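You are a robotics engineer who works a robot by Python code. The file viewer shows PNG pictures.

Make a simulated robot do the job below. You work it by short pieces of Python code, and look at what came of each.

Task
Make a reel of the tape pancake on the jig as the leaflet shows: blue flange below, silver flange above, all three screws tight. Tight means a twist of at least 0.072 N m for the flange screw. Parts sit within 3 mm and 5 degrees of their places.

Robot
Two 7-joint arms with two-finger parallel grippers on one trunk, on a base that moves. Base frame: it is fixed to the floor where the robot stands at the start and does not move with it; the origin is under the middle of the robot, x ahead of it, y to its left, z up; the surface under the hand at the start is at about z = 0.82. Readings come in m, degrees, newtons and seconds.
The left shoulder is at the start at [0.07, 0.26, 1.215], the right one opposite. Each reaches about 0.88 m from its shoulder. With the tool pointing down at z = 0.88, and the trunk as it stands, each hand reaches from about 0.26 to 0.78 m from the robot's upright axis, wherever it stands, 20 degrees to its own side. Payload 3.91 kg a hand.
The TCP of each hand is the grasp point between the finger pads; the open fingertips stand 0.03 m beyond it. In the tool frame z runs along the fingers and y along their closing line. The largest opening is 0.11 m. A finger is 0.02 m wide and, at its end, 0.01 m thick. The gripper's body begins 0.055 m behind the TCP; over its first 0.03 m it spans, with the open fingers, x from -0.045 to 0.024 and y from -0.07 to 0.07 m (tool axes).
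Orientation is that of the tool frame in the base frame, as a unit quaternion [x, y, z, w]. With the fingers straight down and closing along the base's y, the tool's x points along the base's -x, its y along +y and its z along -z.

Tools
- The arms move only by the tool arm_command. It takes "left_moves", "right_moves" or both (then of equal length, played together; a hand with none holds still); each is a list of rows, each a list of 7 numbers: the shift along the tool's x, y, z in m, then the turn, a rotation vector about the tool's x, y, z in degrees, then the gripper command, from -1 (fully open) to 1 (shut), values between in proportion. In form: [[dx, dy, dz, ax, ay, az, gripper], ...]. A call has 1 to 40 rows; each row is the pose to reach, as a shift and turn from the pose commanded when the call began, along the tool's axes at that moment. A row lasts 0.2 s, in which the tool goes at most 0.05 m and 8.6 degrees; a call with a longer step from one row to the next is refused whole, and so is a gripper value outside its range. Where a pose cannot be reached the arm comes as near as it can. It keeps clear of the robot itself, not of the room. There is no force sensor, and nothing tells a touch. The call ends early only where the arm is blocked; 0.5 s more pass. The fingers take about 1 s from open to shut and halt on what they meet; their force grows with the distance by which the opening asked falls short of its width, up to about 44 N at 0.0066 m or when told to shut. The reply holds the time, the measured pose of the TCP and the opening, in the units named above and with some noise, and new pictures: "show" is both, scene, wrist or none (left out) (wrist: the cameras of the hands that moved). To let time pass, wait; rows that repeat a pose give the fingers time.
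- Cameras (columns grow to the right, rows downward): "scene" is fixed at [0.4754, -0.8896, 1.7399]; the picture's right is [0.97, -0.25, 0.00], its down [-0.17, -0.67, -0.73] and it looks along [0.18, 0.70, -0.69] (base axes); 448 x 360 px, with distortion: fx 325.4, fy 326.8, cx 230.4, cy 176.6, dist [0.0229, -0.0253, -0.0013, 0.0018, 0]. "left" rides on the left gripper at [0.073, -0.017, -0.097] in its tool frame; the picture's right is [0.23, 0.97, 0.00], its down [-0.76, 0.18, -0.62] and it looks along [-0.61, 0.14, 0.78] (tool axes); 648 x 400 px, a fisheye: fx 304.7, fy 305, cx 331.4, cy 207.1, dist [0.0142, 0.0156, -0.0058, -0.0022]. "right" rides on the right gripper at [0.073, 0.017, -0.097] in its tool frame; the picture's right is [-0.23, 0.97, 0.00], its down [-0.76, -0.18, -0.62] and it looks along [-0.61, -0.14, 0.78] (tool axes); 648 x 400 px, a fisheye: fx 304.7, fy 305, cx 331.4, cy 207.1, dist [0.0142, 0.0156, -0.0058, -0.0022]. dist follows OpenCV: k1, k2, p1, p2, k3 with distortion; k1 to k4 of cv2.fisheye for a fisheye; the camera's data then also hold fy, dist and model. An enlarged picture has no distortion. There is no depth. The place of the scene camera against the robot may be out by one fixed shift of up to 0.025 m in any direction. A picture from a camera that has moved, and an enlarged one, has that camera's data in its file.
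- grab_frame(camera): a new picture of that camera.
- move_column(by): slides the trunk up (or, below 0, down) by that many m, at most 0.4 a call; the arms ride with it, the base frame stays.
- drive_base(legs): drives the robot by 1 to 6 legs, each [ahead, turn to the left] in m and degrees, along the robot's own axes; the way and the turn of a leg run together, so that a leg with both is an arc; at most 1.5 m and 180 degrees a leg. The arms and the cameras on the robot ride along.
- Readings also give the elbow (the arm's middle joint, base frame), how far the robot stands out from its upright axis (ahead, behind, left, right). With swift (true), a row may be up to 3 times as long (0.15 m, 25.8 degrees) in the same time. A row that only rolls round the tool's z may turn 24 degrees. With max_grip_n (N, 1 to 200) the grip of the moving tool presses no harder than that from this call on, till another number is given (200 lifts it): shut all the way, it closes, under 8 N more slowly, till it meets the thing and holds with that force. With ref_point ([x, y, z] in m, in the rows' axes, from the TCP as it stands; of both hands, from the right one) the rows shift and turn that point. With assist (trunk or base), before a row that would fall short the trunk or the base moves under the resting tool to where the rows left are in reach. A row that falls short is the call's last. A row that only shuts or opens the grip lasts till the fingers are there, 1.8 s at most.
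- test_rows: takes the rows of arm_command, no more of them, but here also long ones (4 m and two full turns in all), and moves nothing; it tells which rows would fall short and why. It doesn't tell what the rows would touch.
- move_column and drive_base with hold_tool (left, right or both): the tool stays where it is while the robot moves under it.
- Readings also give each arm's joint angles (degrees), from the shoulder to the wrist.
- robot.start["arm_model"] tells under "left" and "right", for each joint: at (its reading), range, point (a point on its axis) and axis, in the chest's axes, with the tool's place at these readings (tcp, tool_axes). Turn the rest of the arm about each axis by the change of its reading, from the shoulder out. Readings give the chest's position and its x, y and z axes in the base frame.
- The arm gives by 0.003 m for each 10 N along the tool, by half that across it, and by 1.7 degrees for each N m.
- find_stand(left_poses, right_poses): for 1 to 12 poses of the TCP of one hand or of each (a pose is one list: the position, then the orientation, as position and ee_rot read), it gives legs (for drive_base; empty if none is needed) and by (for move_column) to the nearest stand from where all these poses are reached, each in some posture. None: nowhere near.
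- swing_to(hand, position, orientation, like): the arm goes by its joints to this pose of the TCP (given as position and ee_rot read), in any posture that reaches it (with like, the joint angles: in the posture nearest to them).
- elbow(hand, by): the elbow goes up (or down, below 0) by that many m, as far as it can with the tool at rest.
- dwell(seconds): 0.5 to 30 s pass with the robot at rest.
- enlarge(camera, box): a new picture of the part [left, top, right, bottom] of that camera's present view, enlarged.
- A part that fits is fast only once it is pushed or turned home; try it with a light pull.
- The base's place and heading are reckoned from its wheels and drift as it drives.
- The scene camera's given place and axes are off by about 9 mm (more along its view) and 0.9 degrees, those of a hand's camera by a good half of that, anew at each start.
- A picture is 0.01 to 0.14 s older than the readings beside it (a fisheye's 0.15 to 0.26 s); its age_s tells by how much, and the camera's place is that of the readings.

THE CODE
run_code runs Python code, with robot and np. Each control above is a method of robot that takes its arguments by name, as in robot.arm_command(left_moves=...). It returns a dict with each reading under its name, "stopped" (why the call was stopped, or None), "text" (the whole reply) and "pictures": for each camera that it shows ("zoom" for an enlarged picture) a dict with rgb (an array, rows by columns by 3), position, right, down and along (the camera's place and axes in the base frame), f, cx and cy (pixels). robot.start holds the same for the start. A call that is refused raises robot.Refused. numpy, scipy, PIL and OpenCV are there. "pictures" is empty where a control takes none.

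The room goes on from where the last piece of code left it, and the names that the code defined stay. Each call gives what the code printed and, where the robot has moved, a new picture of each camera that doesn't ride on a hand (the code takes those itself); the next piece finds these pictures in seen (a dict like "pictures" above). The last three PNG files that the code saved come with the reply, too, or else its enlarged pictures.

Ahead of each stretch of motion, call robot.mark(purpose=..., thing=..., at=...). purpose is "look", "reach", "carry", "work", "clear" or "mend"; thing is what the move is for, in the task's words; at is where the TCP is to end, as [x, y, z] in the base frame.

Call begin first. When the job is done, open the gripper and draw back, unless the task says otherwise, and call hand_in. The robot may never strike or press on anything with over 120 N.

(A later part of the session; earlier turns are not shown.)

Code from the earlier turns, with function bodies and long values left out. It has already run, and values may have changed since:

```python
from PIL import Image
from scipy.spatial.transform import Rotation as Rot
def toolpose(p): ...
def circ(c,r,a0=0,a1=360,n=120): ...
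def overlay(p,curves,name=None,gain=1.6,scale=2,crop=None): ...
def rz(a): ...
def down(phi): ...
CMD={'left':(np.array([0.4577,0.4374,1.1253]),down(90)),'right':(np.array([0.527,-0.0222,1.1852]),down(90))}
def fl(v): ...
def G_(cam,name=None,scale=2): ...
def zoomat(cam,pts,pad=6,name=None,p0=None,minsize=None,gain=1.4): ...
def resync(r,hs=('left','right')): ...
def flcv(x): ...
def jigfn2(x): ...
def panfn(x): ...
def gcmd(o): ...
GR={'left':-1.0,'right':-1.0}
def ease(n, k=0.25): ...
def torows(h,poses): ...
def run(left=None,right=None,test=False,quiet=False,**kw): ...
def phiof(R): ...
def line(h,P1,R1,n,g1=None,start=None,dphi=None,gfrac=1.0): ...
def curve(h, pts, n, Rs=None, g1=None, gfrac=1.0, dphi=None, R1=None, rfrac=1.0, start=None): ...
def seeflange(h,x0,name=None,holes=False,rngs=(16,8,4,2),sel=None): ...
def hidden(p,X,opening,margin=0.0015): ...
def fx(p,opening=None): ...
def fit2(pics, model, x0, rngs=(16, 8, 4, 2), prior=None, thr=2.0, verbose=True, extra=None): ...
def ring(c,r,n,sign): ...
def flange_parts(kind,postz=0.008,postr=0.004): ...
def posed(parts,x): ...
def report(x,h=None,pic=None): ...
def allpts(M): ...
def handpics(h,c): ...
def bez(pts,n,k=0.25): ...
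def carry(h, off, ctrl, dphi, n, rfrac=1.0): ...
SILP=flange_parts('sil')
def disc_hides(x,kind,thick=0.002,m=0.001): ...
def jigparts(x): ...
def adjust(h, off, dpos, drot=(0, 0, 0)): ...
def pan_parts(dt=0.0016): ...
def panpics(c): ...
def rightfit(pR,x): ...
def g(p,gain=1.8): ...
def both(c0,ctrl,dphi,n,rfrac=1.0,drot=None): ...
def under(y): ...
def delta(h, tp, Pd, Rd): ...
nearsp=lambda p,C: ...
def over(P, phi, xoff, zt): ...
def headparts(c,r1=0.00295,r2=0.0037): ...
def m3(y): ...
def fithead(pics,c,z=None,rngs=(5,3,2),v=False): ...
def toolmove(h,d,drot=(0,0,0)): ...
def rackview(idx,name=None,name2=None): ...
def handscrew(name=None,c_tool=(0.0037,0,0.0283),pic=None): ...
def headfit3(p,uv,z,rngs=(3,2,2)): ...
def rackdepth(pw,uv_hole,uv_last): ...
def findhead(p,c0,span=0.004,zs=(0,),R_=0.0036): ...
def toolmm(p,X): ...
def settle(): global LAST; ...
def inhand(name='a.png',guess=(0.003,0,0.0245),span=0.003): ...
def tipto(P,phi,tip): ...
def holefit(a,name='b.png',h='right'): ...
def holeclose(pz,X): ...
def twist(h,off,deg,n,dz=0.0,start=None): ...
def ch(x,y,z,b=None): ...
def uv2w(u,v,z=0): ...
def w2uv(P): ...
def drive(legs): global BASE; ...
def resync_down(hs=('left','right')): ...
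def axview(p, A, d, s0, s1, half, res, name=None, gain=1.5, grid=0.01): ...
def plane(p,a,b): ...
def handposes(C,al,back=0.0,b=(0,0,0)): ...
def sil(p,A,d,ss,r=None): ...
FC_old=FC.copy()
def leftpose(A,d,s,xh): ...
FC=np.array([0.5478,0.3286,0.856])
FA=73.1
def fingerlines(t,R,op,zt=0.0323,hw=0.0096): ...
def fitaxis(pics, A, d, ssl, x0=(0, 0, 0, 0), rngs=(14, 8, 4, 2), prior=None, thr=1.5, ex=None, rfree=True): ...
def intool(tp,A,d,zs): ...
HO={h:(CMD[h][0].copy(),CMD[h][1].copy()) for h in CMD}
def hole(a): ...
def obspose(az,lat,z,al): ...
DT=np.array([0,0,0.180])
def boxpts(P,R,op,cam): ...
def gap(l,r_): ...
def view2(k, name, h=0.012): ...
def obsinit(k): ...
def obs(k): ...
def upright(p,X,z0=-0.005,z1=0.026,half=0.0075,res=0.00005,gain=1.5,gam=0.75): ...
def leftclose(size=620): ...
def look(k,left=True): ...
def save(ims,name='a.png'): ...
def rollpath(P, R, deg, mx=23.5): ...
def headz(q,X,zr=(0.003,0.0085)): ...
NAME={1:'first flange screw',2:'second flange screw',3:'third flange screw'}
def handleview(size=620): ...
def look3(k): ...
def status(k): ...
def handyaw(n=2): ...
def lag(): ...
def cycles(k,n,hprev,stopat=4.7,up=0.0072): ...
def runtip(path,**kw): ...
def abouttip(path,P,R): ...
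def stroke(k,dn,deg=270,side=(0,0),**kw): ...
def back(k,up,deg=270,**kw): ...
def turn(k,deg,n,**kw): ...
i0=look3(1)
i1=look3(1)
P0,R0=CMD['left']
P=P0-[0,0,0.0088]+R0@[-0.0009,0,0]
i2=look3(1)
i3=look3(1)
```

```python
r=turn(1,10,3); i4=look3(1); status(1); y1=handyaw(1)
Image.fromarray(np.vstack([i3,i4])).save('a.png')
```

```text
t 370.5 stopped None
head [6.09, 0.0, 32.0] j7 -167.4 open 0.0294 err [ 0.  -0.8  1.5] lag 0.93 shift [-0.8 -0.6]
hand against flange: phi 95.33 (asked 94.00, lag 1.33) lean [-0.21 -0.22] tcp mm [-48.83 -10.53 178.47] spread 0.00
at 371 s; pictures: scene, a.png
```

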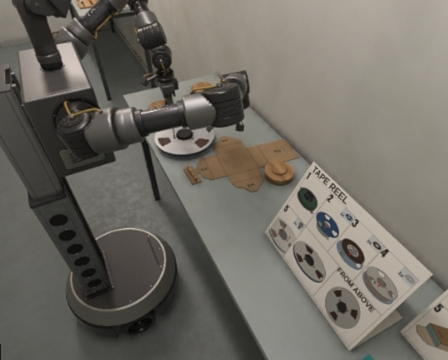

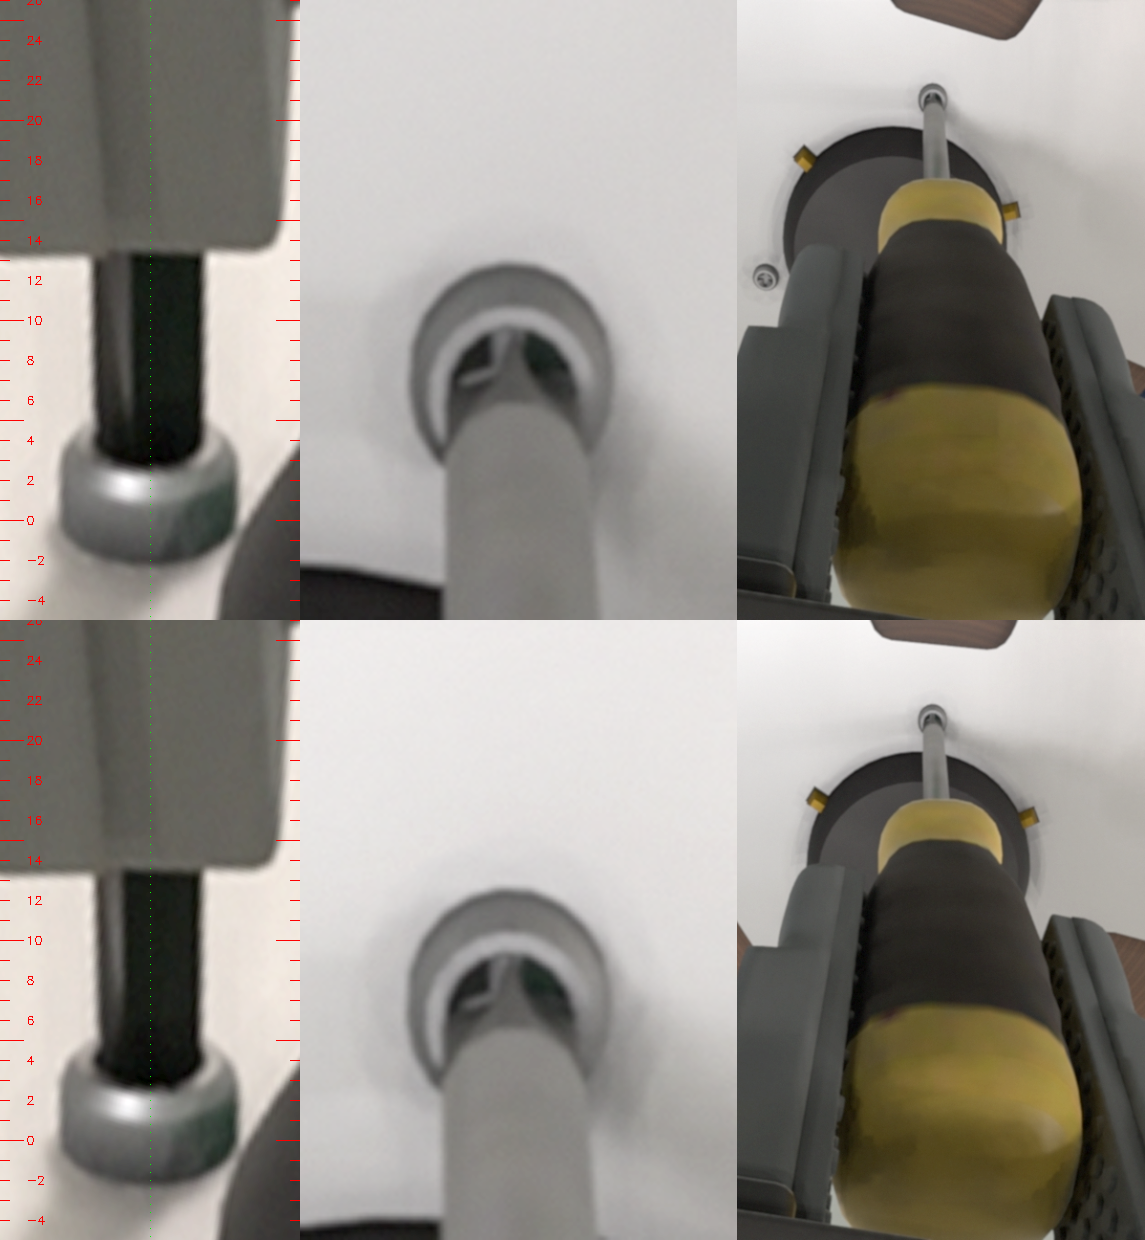

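```python
r=turn(1,-5,2); i5=look3(1); status(1); y1=handyaw(1)
Image.fromarray(np.vstack([i4,i5])).save('a.png')
```

```text
t 371.7 stopped None
head [5.94, -0.2, 31.0] j7 -163.2 open 0.0294 err [ 0.1 -1.1  0.9] lag -0.28 shift [-0.4 -0.4]
hand against flange: phi 99.31 (asked 99.00, lag 0.31) lean [-0.21  0.04] tcp mm [-48.83 -11.68 178.48] spread 0.00
at 372 s; pictures: scene, a.png
```

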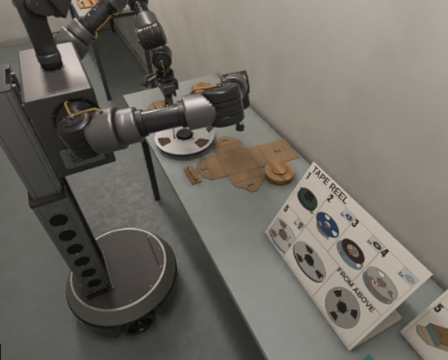

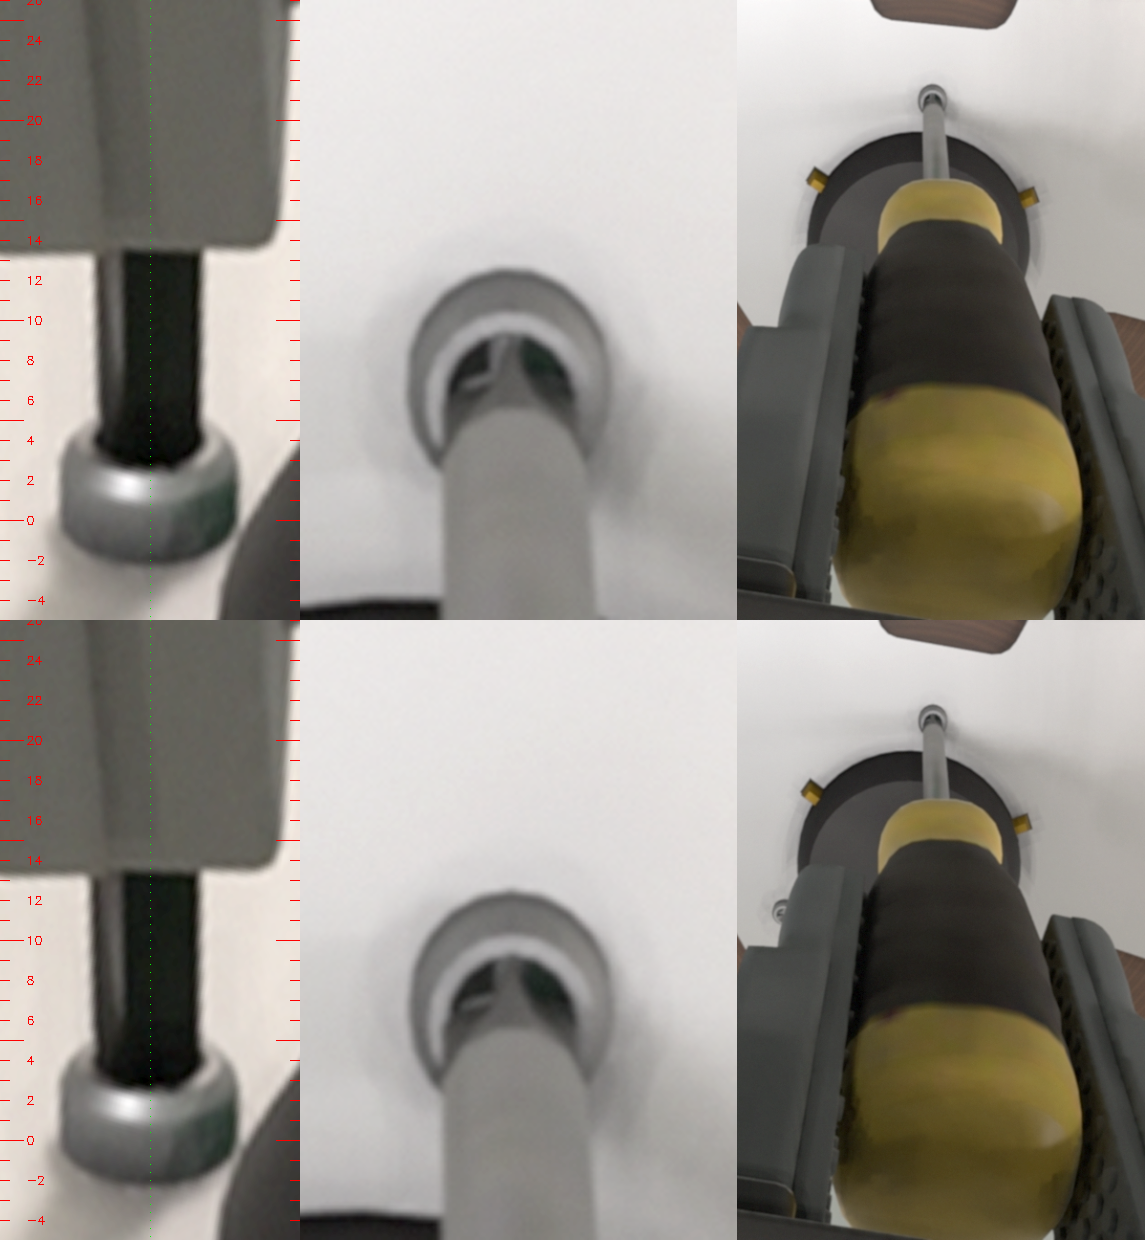

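```python
P0,R0=CMD['left']; Pa=P0+[0,0,0.016]
robot.mark(purpose='clear',thing='first flange screw',at=fl(Pa))
r=run(left=line('left',Pa,R0,3),quiet=True,max_grip_n=22)
save([look(1),look(2,False),look(3,False)])
PL1,RL1=HO['left']; PRh,RRh=HO['right']; PRp=PRh-0.042*RRh[:,2]
n=26; e_=ease(n); e2=np.r_[np.zeros(5),ease(n-5)]
rollT=(-77-phiof(R0))%360; print(rollT)
sw=Rot.from_matrix(RL1@down(-77).T).as_rotvec()
cs=bez([Pa,Pa+[0,0,0.04],PL1+[-0.005,0.05,0.01],PL1],n)
pl=[(c,Rot.from_rotvec(sw*s2).as_matrix()@R0@rz(-rollT*s),1.0) for c,s,s2 in zip(cs,e_,e2)]; print(np.abs(pl[-1][1]-RL1).max())
pr=[(*CMD['right'],GR['right'])]*9+curve('right',[PRp+[0.05,-0.035,-0.015],PRp-0.02*RRh[:,2],PRp],n-9,R1=RRh)
for l,r_ in zip(pl,pr): print(gap(l,r_),(l[0]+l[1]@DT).round(3))
run(left=pl,right=pr,test=True)
```

```text
t 373.2 stopped None
184.00000000000006
3.3306690738754696e-16
(118, 167) [0.5   0.318 0.868]
(119, 167) [0.5   0.318 0.869]
(120, 167) [0.5   0.317 0.872]
(123, 167) [0.5   0.317 0.875]
(126, 166) [0.501 0.316 0.879]
(131, 164) [0.503 0.314 0.883]
(131, 159) [0.506 0.308 0.887]
(126, 153) [0.51 0.3  0.89]
(124, 146) [0.515 0.29  0.891]
(123, 138) [0.52  0.278 0.893]
(123, 129) [0.526 0.264 0.894]
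(119, 120) [0.531 0.251 0.895]
(115, 111) [0.536 0.238 0.896]
(112, 102) [0.54  0.224 0.897]
(111, 93) [0.545 0.211 0.899]
(105, 84) [0.549 0.198 0.901]
(92, 76) [0.553 0.185 0.903]
(78, 68) [0.557 0.172 0.906]
(66, 60) [0.56  0.159 0.909]
(54, 54) [0.563 0.146 0.913]
(44, 49) [0.566 0.135 0.917]
(37, 45) [0.568 0.125 0.92 ]
(28, 40) [0.57  0.118 0.924]
(21, 34) [0.571 0.112 0.926]
(18, 29) [0.571 0.109 0.927]
(17, 28) [0.572 0.108 0.928]
every row is in reach
at 373 s; pictures: scene, a.png
```

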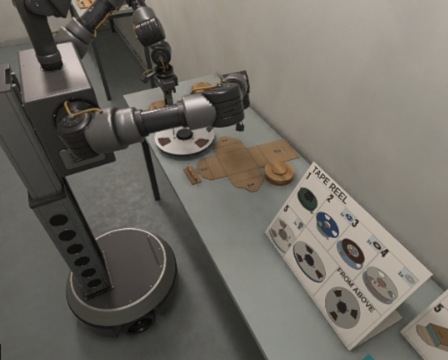

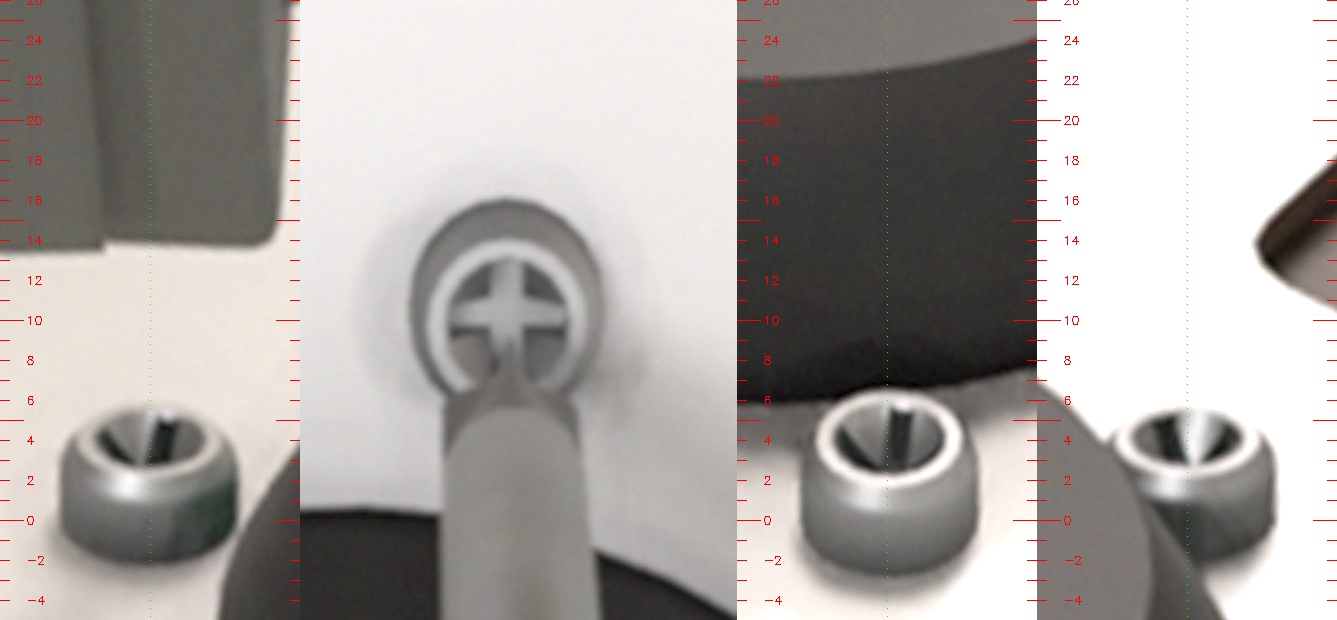

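```python
n=29; e_=ease(n,0.14); e2=np.r_[np.zeros(5),ease(n-5)]
cs=bez([Pa,Pa+[0,0,0.04],PL1+[-0.005,0.05,0.01],PL1],n)
pl=[(c,Rot.from_rotvec(sw*s2).as_matrix()@R0@rz(-rollT*s),1.0) for c,s,s2 in zip(cs,e_,e2)]
pr=[(*CMD['right'],GR['right'])]*11+curve('right',[PRp+[0.05,-0.035,-0.015],PRp-0.02*RRh[:,2],PRp],n-11,R1=RRh)
print(min(min(gap(l,r_)) for l,r_ in zip(pl,pr)),min((l[0]+l[1]@DT)[2] for l in pl[5:]),max(np.degrees(Rot.from_matrix(a[1].T@b[1]).magnitude()) for a,b in zip(pl,pl[1:])))
robot.mark(purpose='carry',thing='screwdriver',at=fl(PL1))
r=run(left=pl,right=pr); settle()
ql=G_('left'); qr=G_('right','a.png'); tR,RR_=toolpose(qr); tL,RLm=toolpose(ql)
pL=fx(zoomat('left',[tL+RLm@[0,a,b] for a in(-0.03,0.05) for b in(-0.01,0.2)],4,p0=ql))
overlay(pL,fingerlines(tR,RR_,LAST['right_opening']+0.0008,0.031)+[np.array([tL+RLm@[0,0,s] for s in np.linspace(-0.03,0.18,60)])],'b.png',gain=1.5);
pR=fx(zoomat('right',[tL+RLm@[a,0,b] for a in(-0.03,0.03) for b in(0.01,0.14)],4,p0=qr))
A3,d3=fitaxis([pL,pR],tL+RLm@[-0.0012,0,0.0735],RLm@[-0.016,0,1],[[np.linspace(0.03,0.082,40)],[np.linspace(0.006,0.06,50)]],ex=RLm[:,0],prior=lambda A,d:intool(pL['tool'],A,d,[0.005])[0,:2]*3)
print(intool(pL['tool'],A3,d3,[0,0.074,0.177]).round(2)); print('in right',toolmm(pR,A3),toolmm(pR,A3+0.1*d3),toolmm(pR,A3-0.019*d3))
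overlay(pR,[C for p,C in fitaxis.M if p is pR]+[A3+np.array([0,-0.019])[:,None]*d3],'c.png',gain=1.5);
```

```text
17 0.880246893437151 7.796561056089456
t 379.9 stopped None
left [0.5429 0.2303 1.0579] phi -77.2 z [ 0.165 -0.682 -0.713] open 0.029 [103.1, 28.4, -101.7, 123.6, -34.7, 1.1, 7.8] err mm [0.8 0.2 0.7]
right [0.5604 0.1472 1.0683] phi -166.3 z [-0.163  0.653 -0.74 ] open 0.0453 [103.9, 43.0, -98.5, 127.7, -41.9, 10.6, 91.7] err mm [-1.6 -1.6 -0.1]
  n 184 med 0.14 dr mm [-0.23  0.02]
[[  0.97  -0.7    0.  ]
 [  0.36  -0.67  74.  ]
 [ -0.49  -0.61 177.  ]]
in right [18.91 -0.09 72.28] [118.76   0.36  77.87] [-0.06 -0.18 71.21]
at 380 s; pictures: scene, a.png, b.png, c.png
```

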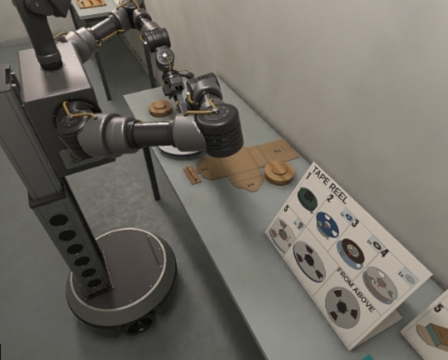

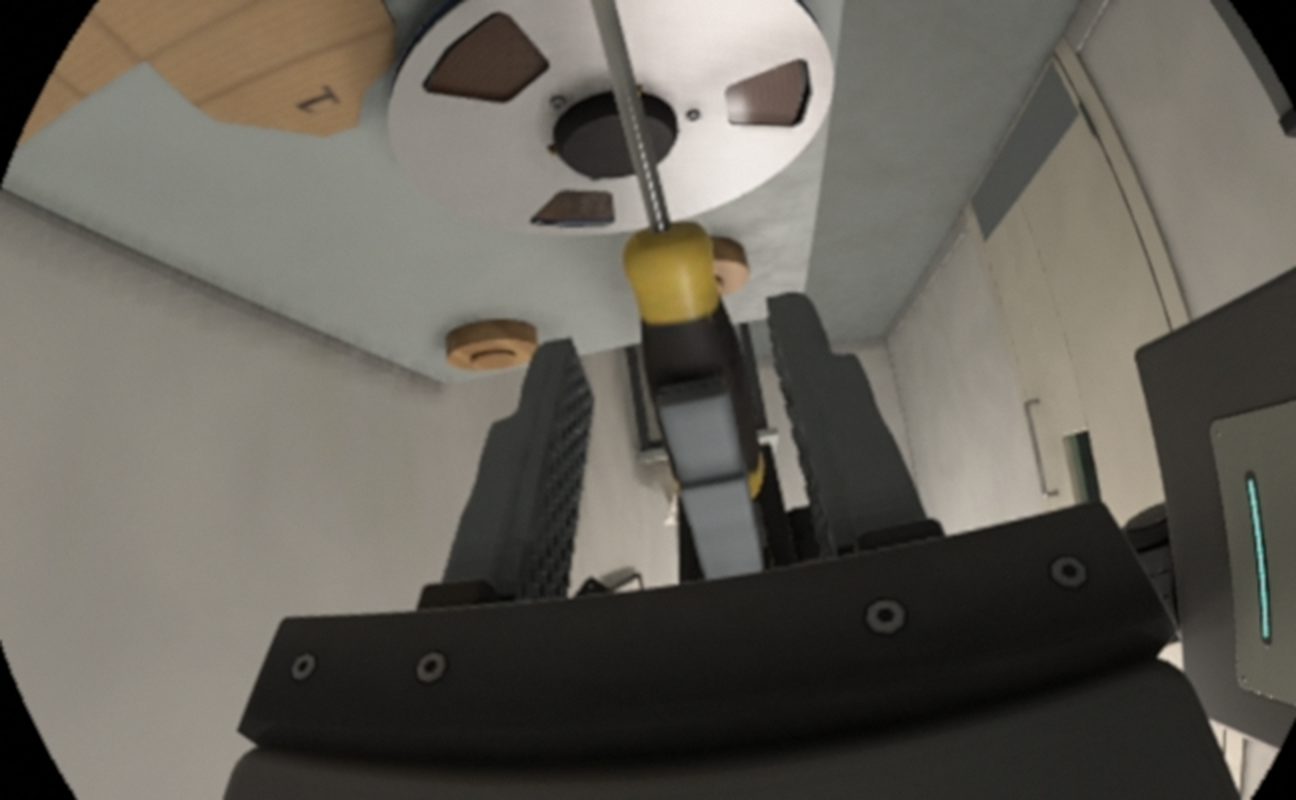

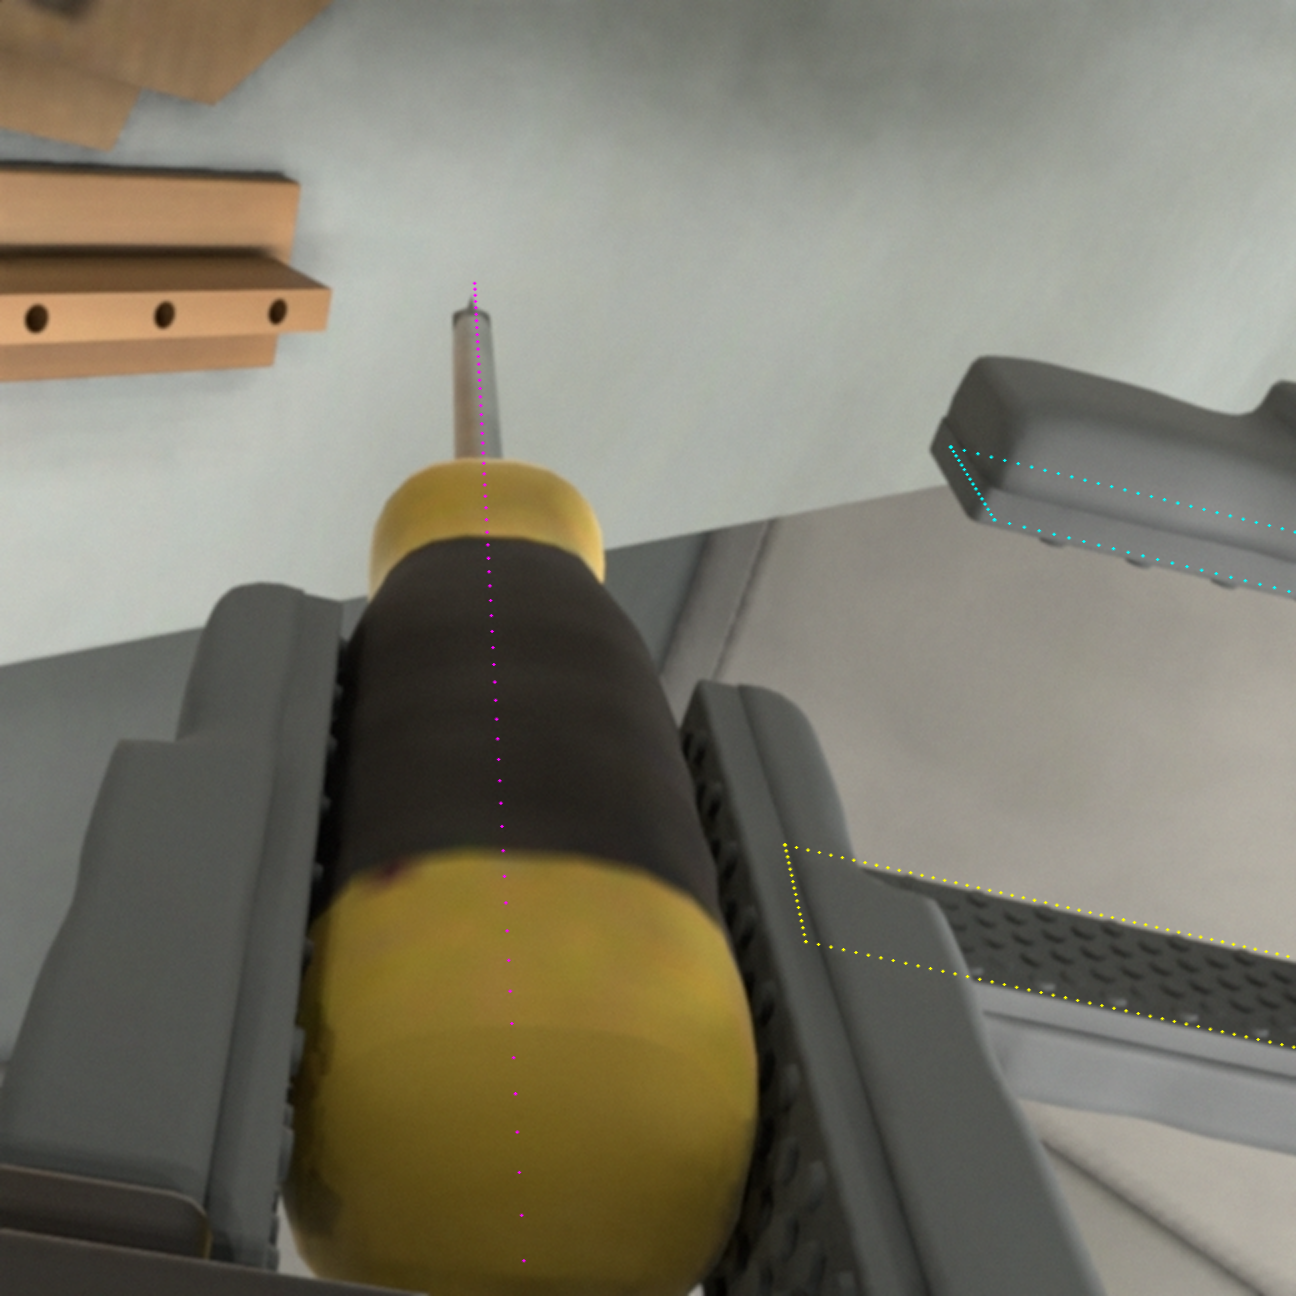

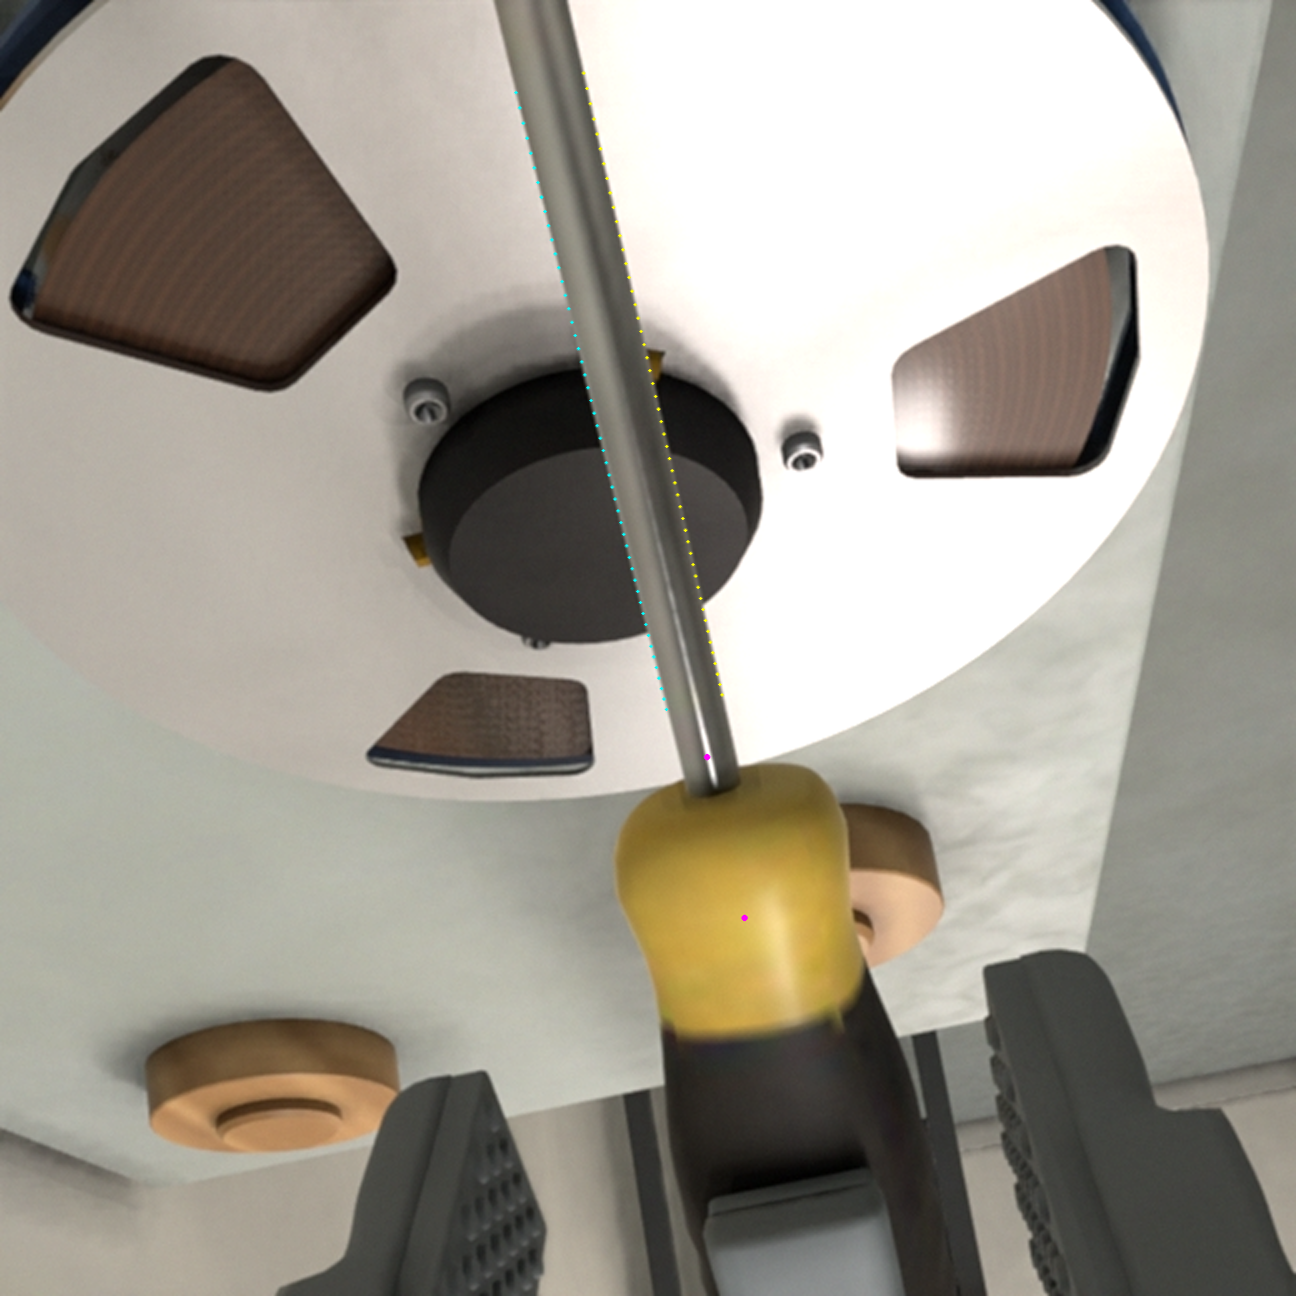

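```python
P,R=toolmove('right',[-0.001,-0.0002,0.047])
robot.mark(purpose='reach',thing='screwdriver',at=fl(P))
r=run(right=line('right',P,R,6,g1=gcmd(0.040))+[(P,R,1.0)],max_grip_n=25)
ql=G_('left'); qr=G_('right'); tR,RR_=toolpose(qr); tL,RLm=toolpose(ql)
pL=fx(zoomat('left',[tL+RLm@[0,a,b] for a in(-0.03,0.03) for b in(-0.01,0.2)],4,'a.png',p0=ql))
pR=fx(zoomat('right',circ(tR+RR_@[0,0,0.0215],0.045,n=8),4,'b.png',p0=qr))
```

```text
t 383.1 stopped None
right [0.5537 0.1787 1.0336] phi -166.6 z [-0.154  0.652 -0.743] open 0.0266 [99.8, 37.5, -100.1, 126.6, -40.0, 3.8, 91.3] err mm [-0.8 -1.6 -0.7]
at 383 s; pictures: scene, a.png, b.png
```

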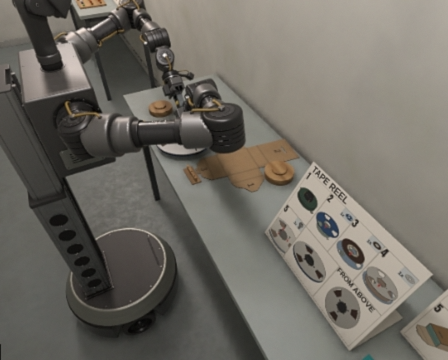

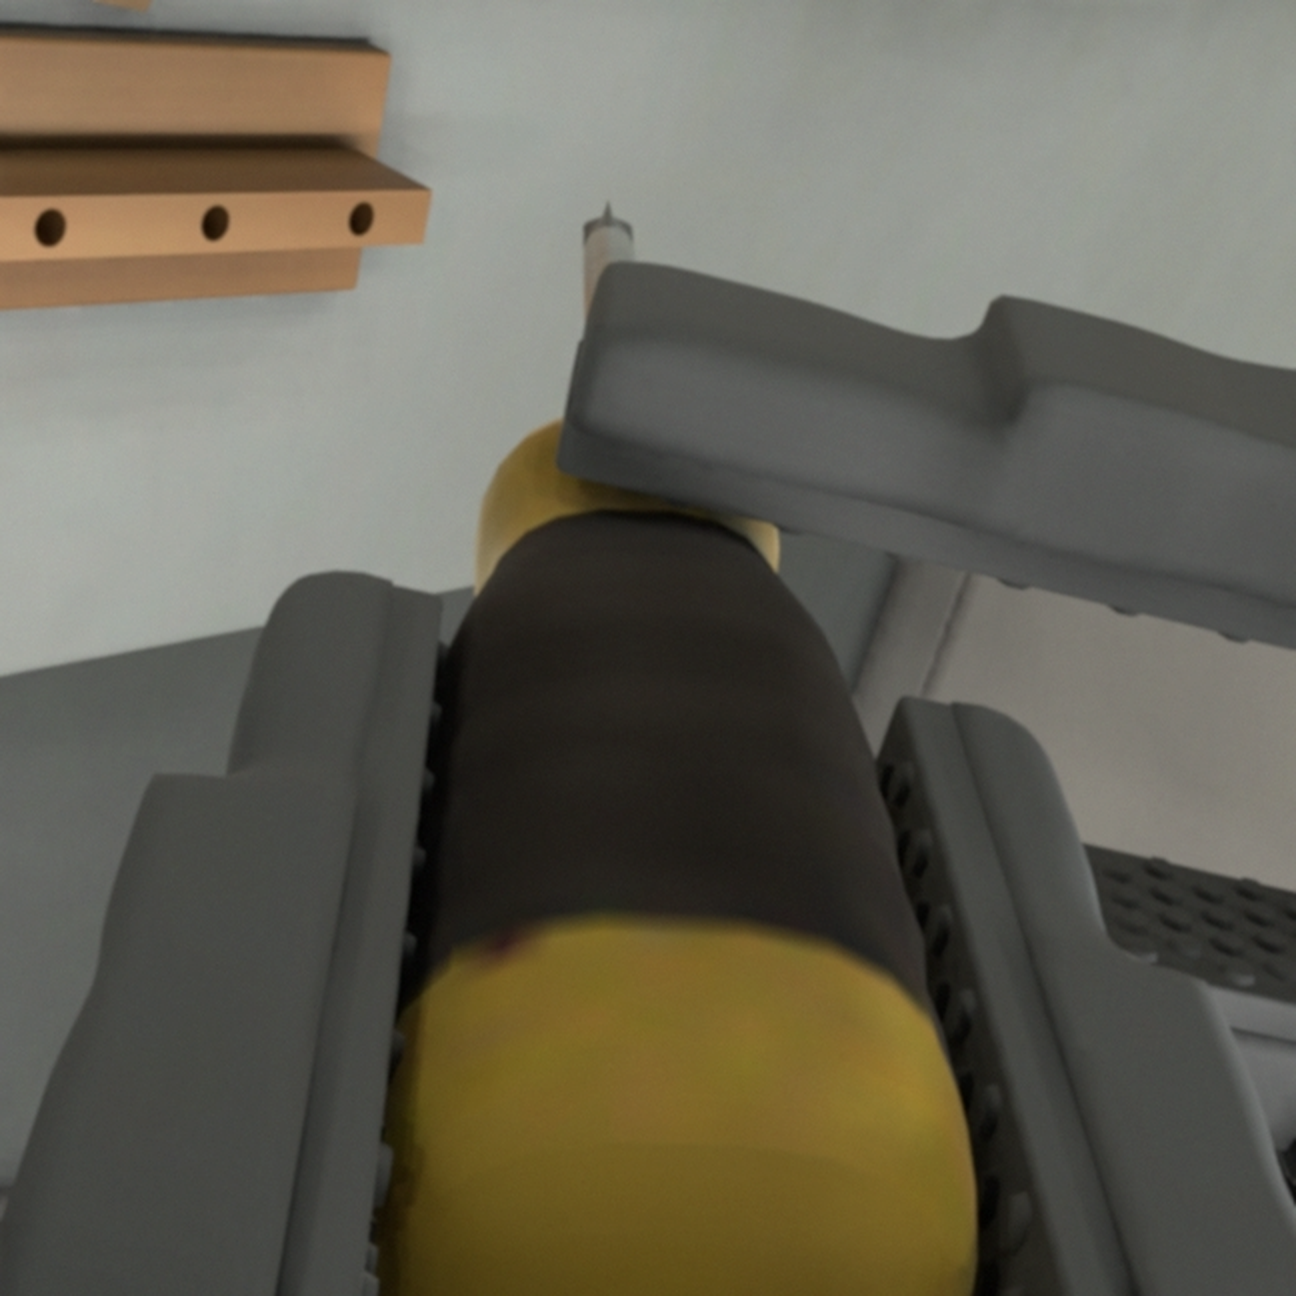

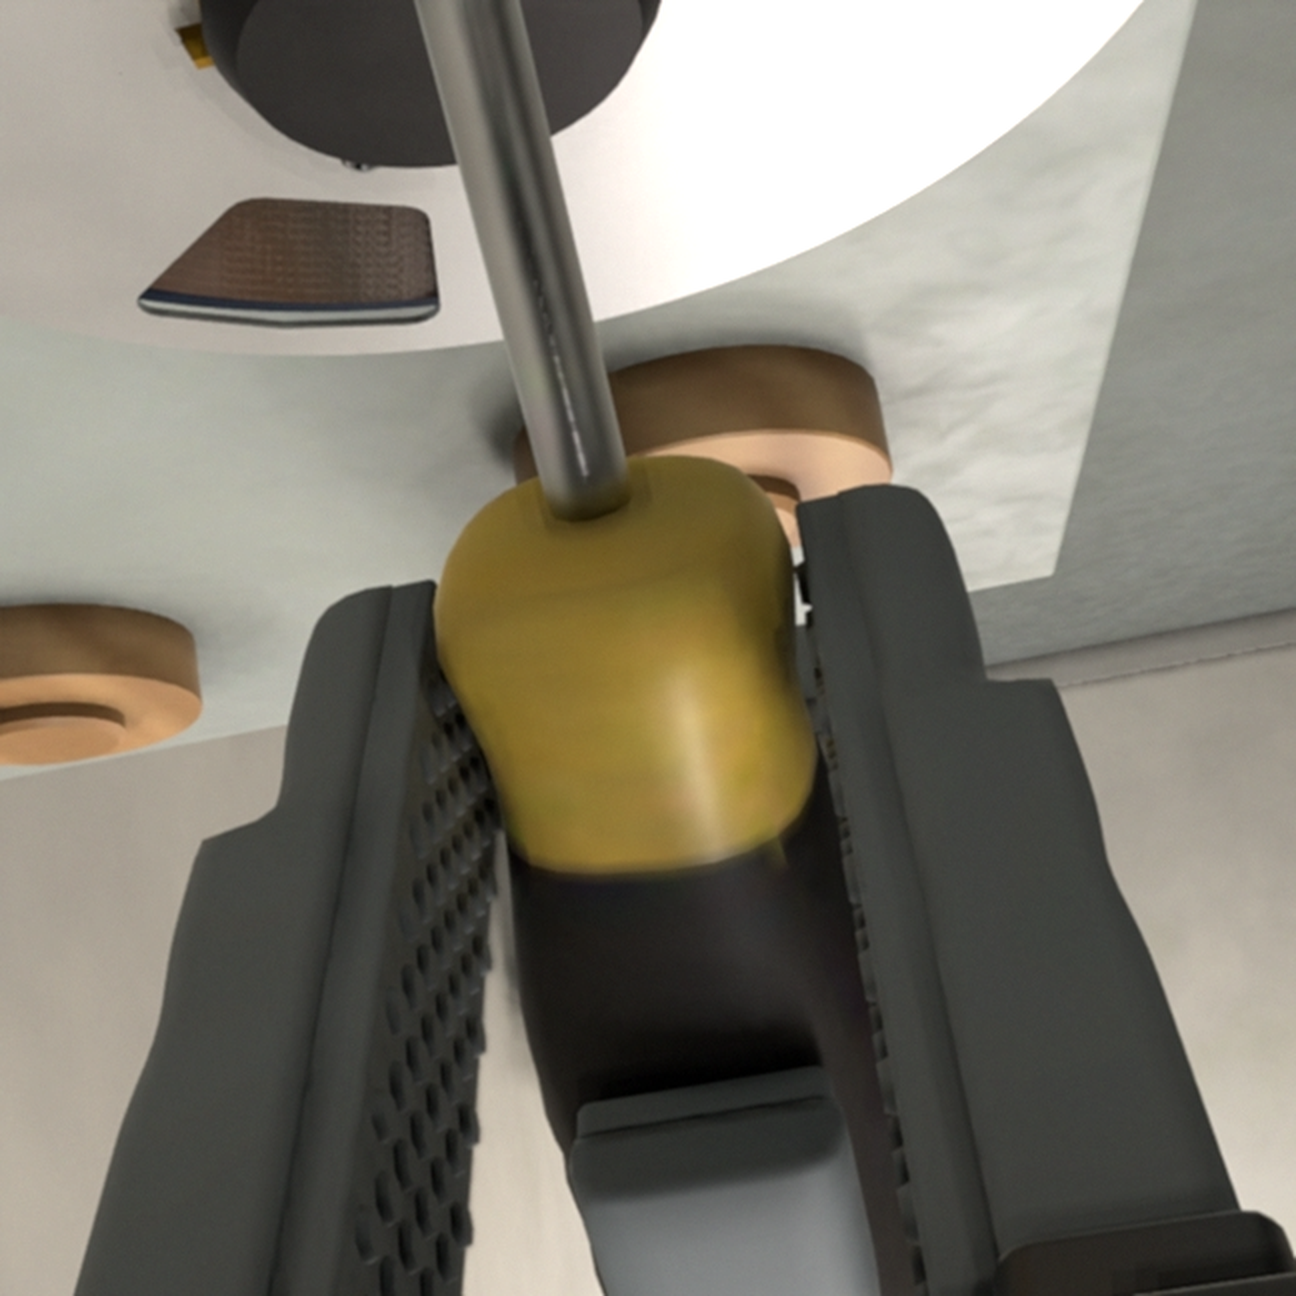

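```python
P0,R0=CMD['left']; go=gcmd(0.052); P=P0-0.115*R0[:,2]
robot.mark(purpose='clear',thing='screwdriver',at=fl(P))
r=run(left=[(P0,R0,go)]+line('left',P,R0,7,start=(P0,R0,go))); settle()
ql=G_('left'); qr=G_('right')
pL=fx(zoomat('left',circ(FC,0.135),2,'a.png',p0=ql,gain=1.2)); pR=fx(zoomat('right',circ(FC,0.135),2,'b.png',p0=qr,gain=1.2))
for p in(pL,pR):
    x=fit2([p],lambda x:posed(SILP[:1]+[(C,N) for C,N in SILP[2:]],x),[*FC,FA/1000,0,0],rngs=(16,8,4,2),extra=nearsp); report(x)
ps=zoomat('scene',circ(FC_old,0.15),4,'c.png')
```

```text
t 385.7 stopped None
left [0.5234 0.3069 1.141 ] phi -77.2 z [ 0.165 -0.682 -0.713] open 0.052 [114.3, 41.8, -98.2, 126.8, -38.7, 17.2, 9.8] err mm [ 0.2 -1.   1.2]
  n 306 med 0.23 inl 0.9
world [0.5461 0.3262 0.8547] yaw 72.29 tilt [-0.04  0.29]
  n 304 med 0.17 inl 0.91
world [0.5494 0.3299 0.8562] yaw 72.41 tilt [0.08 0.11]
at 386 s; pictures: scene, a.png, b.png, c.png
```

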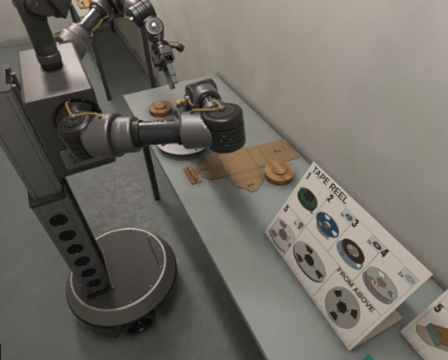

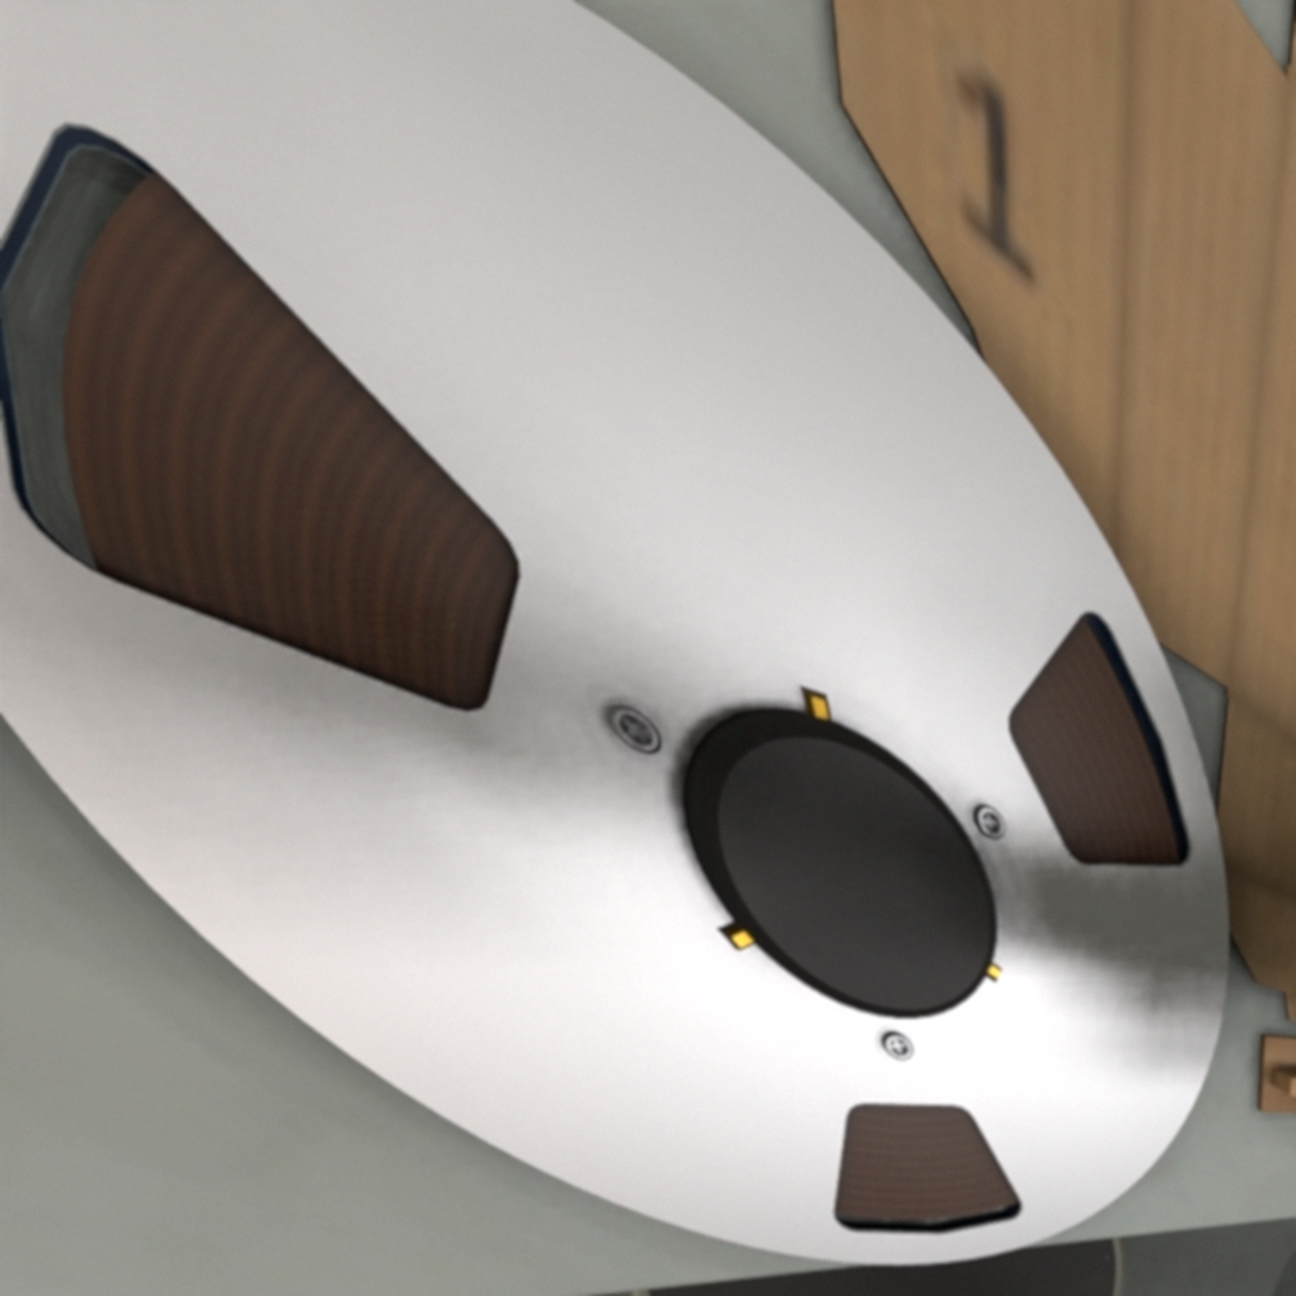

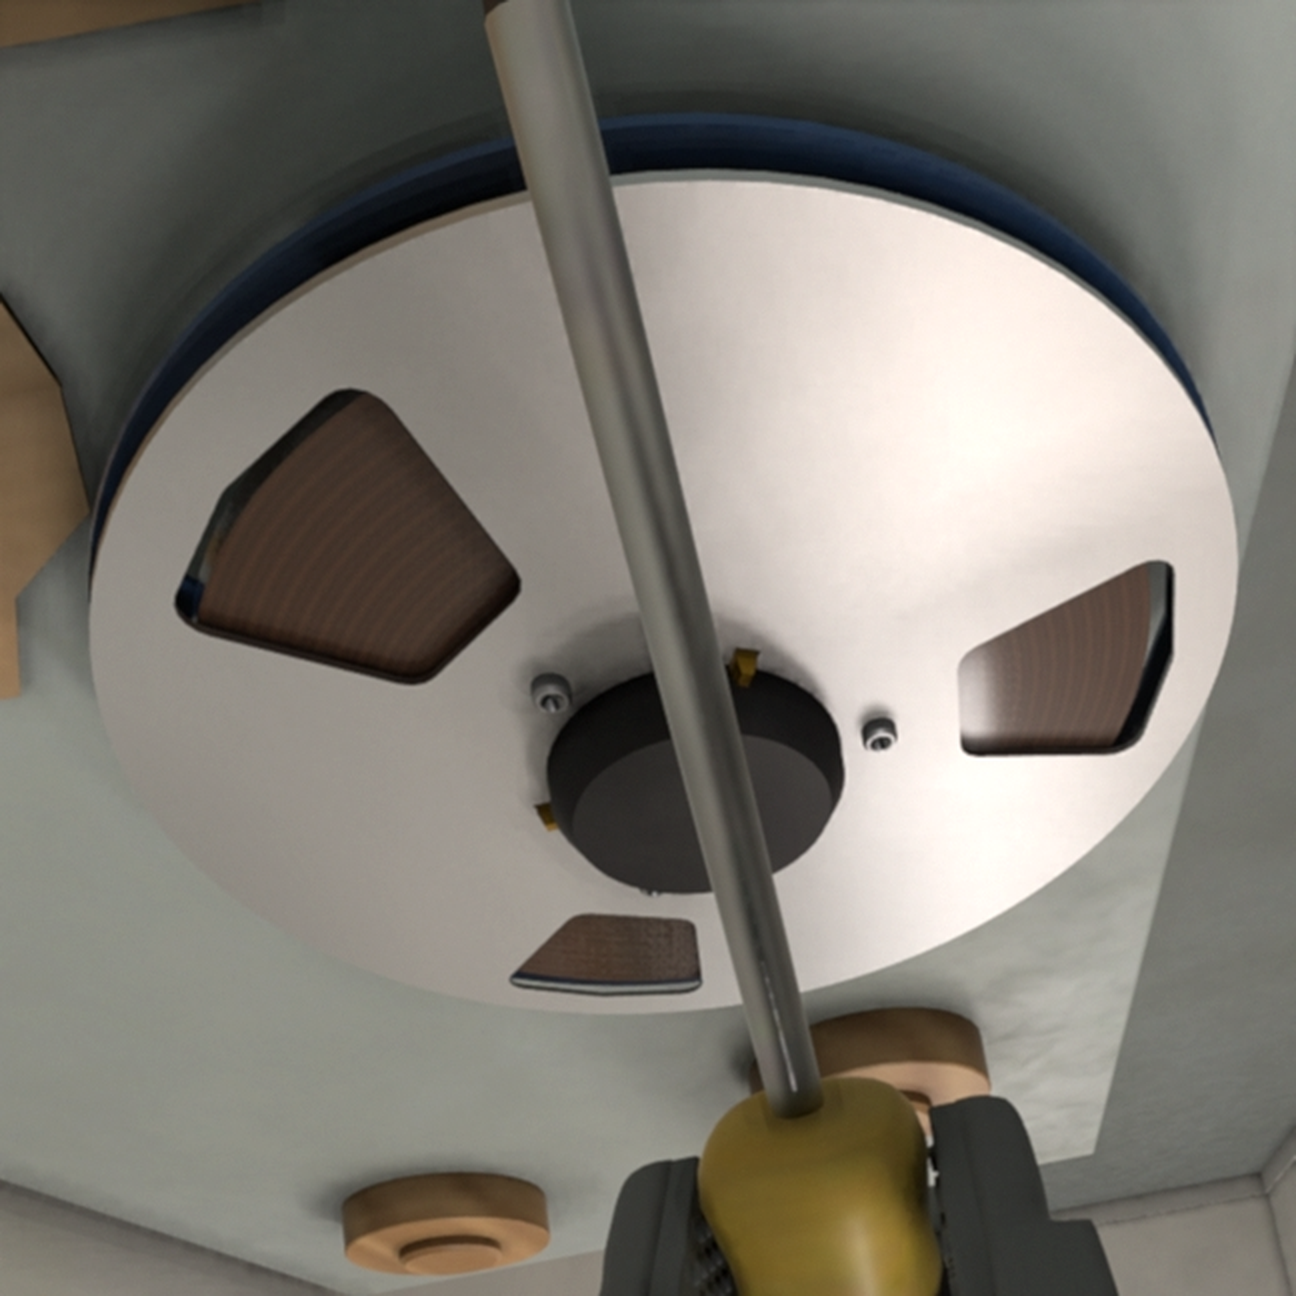

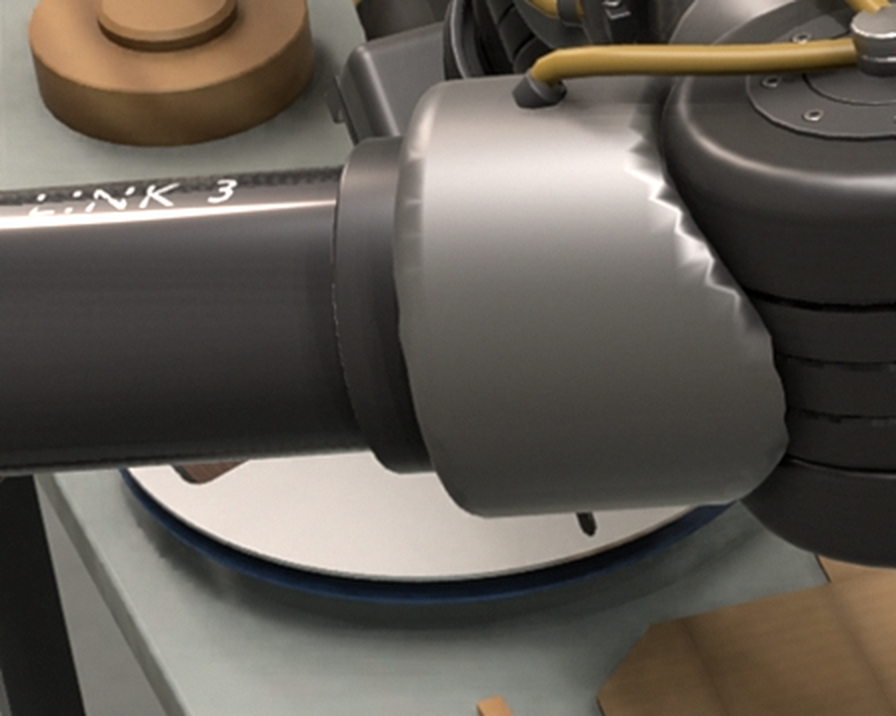

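```python
robot.mark(purpose='carry',thing='screwdriver',at=fl(uv2w(0.57,-0.79,1.034)))
r=drive([[0,-90.8],[0.85,0],[0,90.5]]); settle()
qr=G_('right','a.png'); ql=G_('left','b.png')
```

```text
t 398.6 stopped None
left [ 0.6773 -0.5471  1.1419] phi -77.6 z [ 0.157 -0.683 -0.713] open 0.052 [114.2, 41.7, -98.1, 126.9, -38.9, 16.8, 10.3] err mm [-0.8  2.   2.1]
right [ 0.7043 -0.6763  1.033 ] phi -167.6 z [-0.143  0.654 -0.743] open 0.0266 [99.7, 37.6, -100.0, 126.6, -40.1, 3.8, 91.3] err mm [-2.4  0.9 -1.3]
base [0.2737, -0.7119, 12.1] [ 0.1026 -0.7558  0.    ]
at 399 s; pictures: scene, a.png, b.png
```

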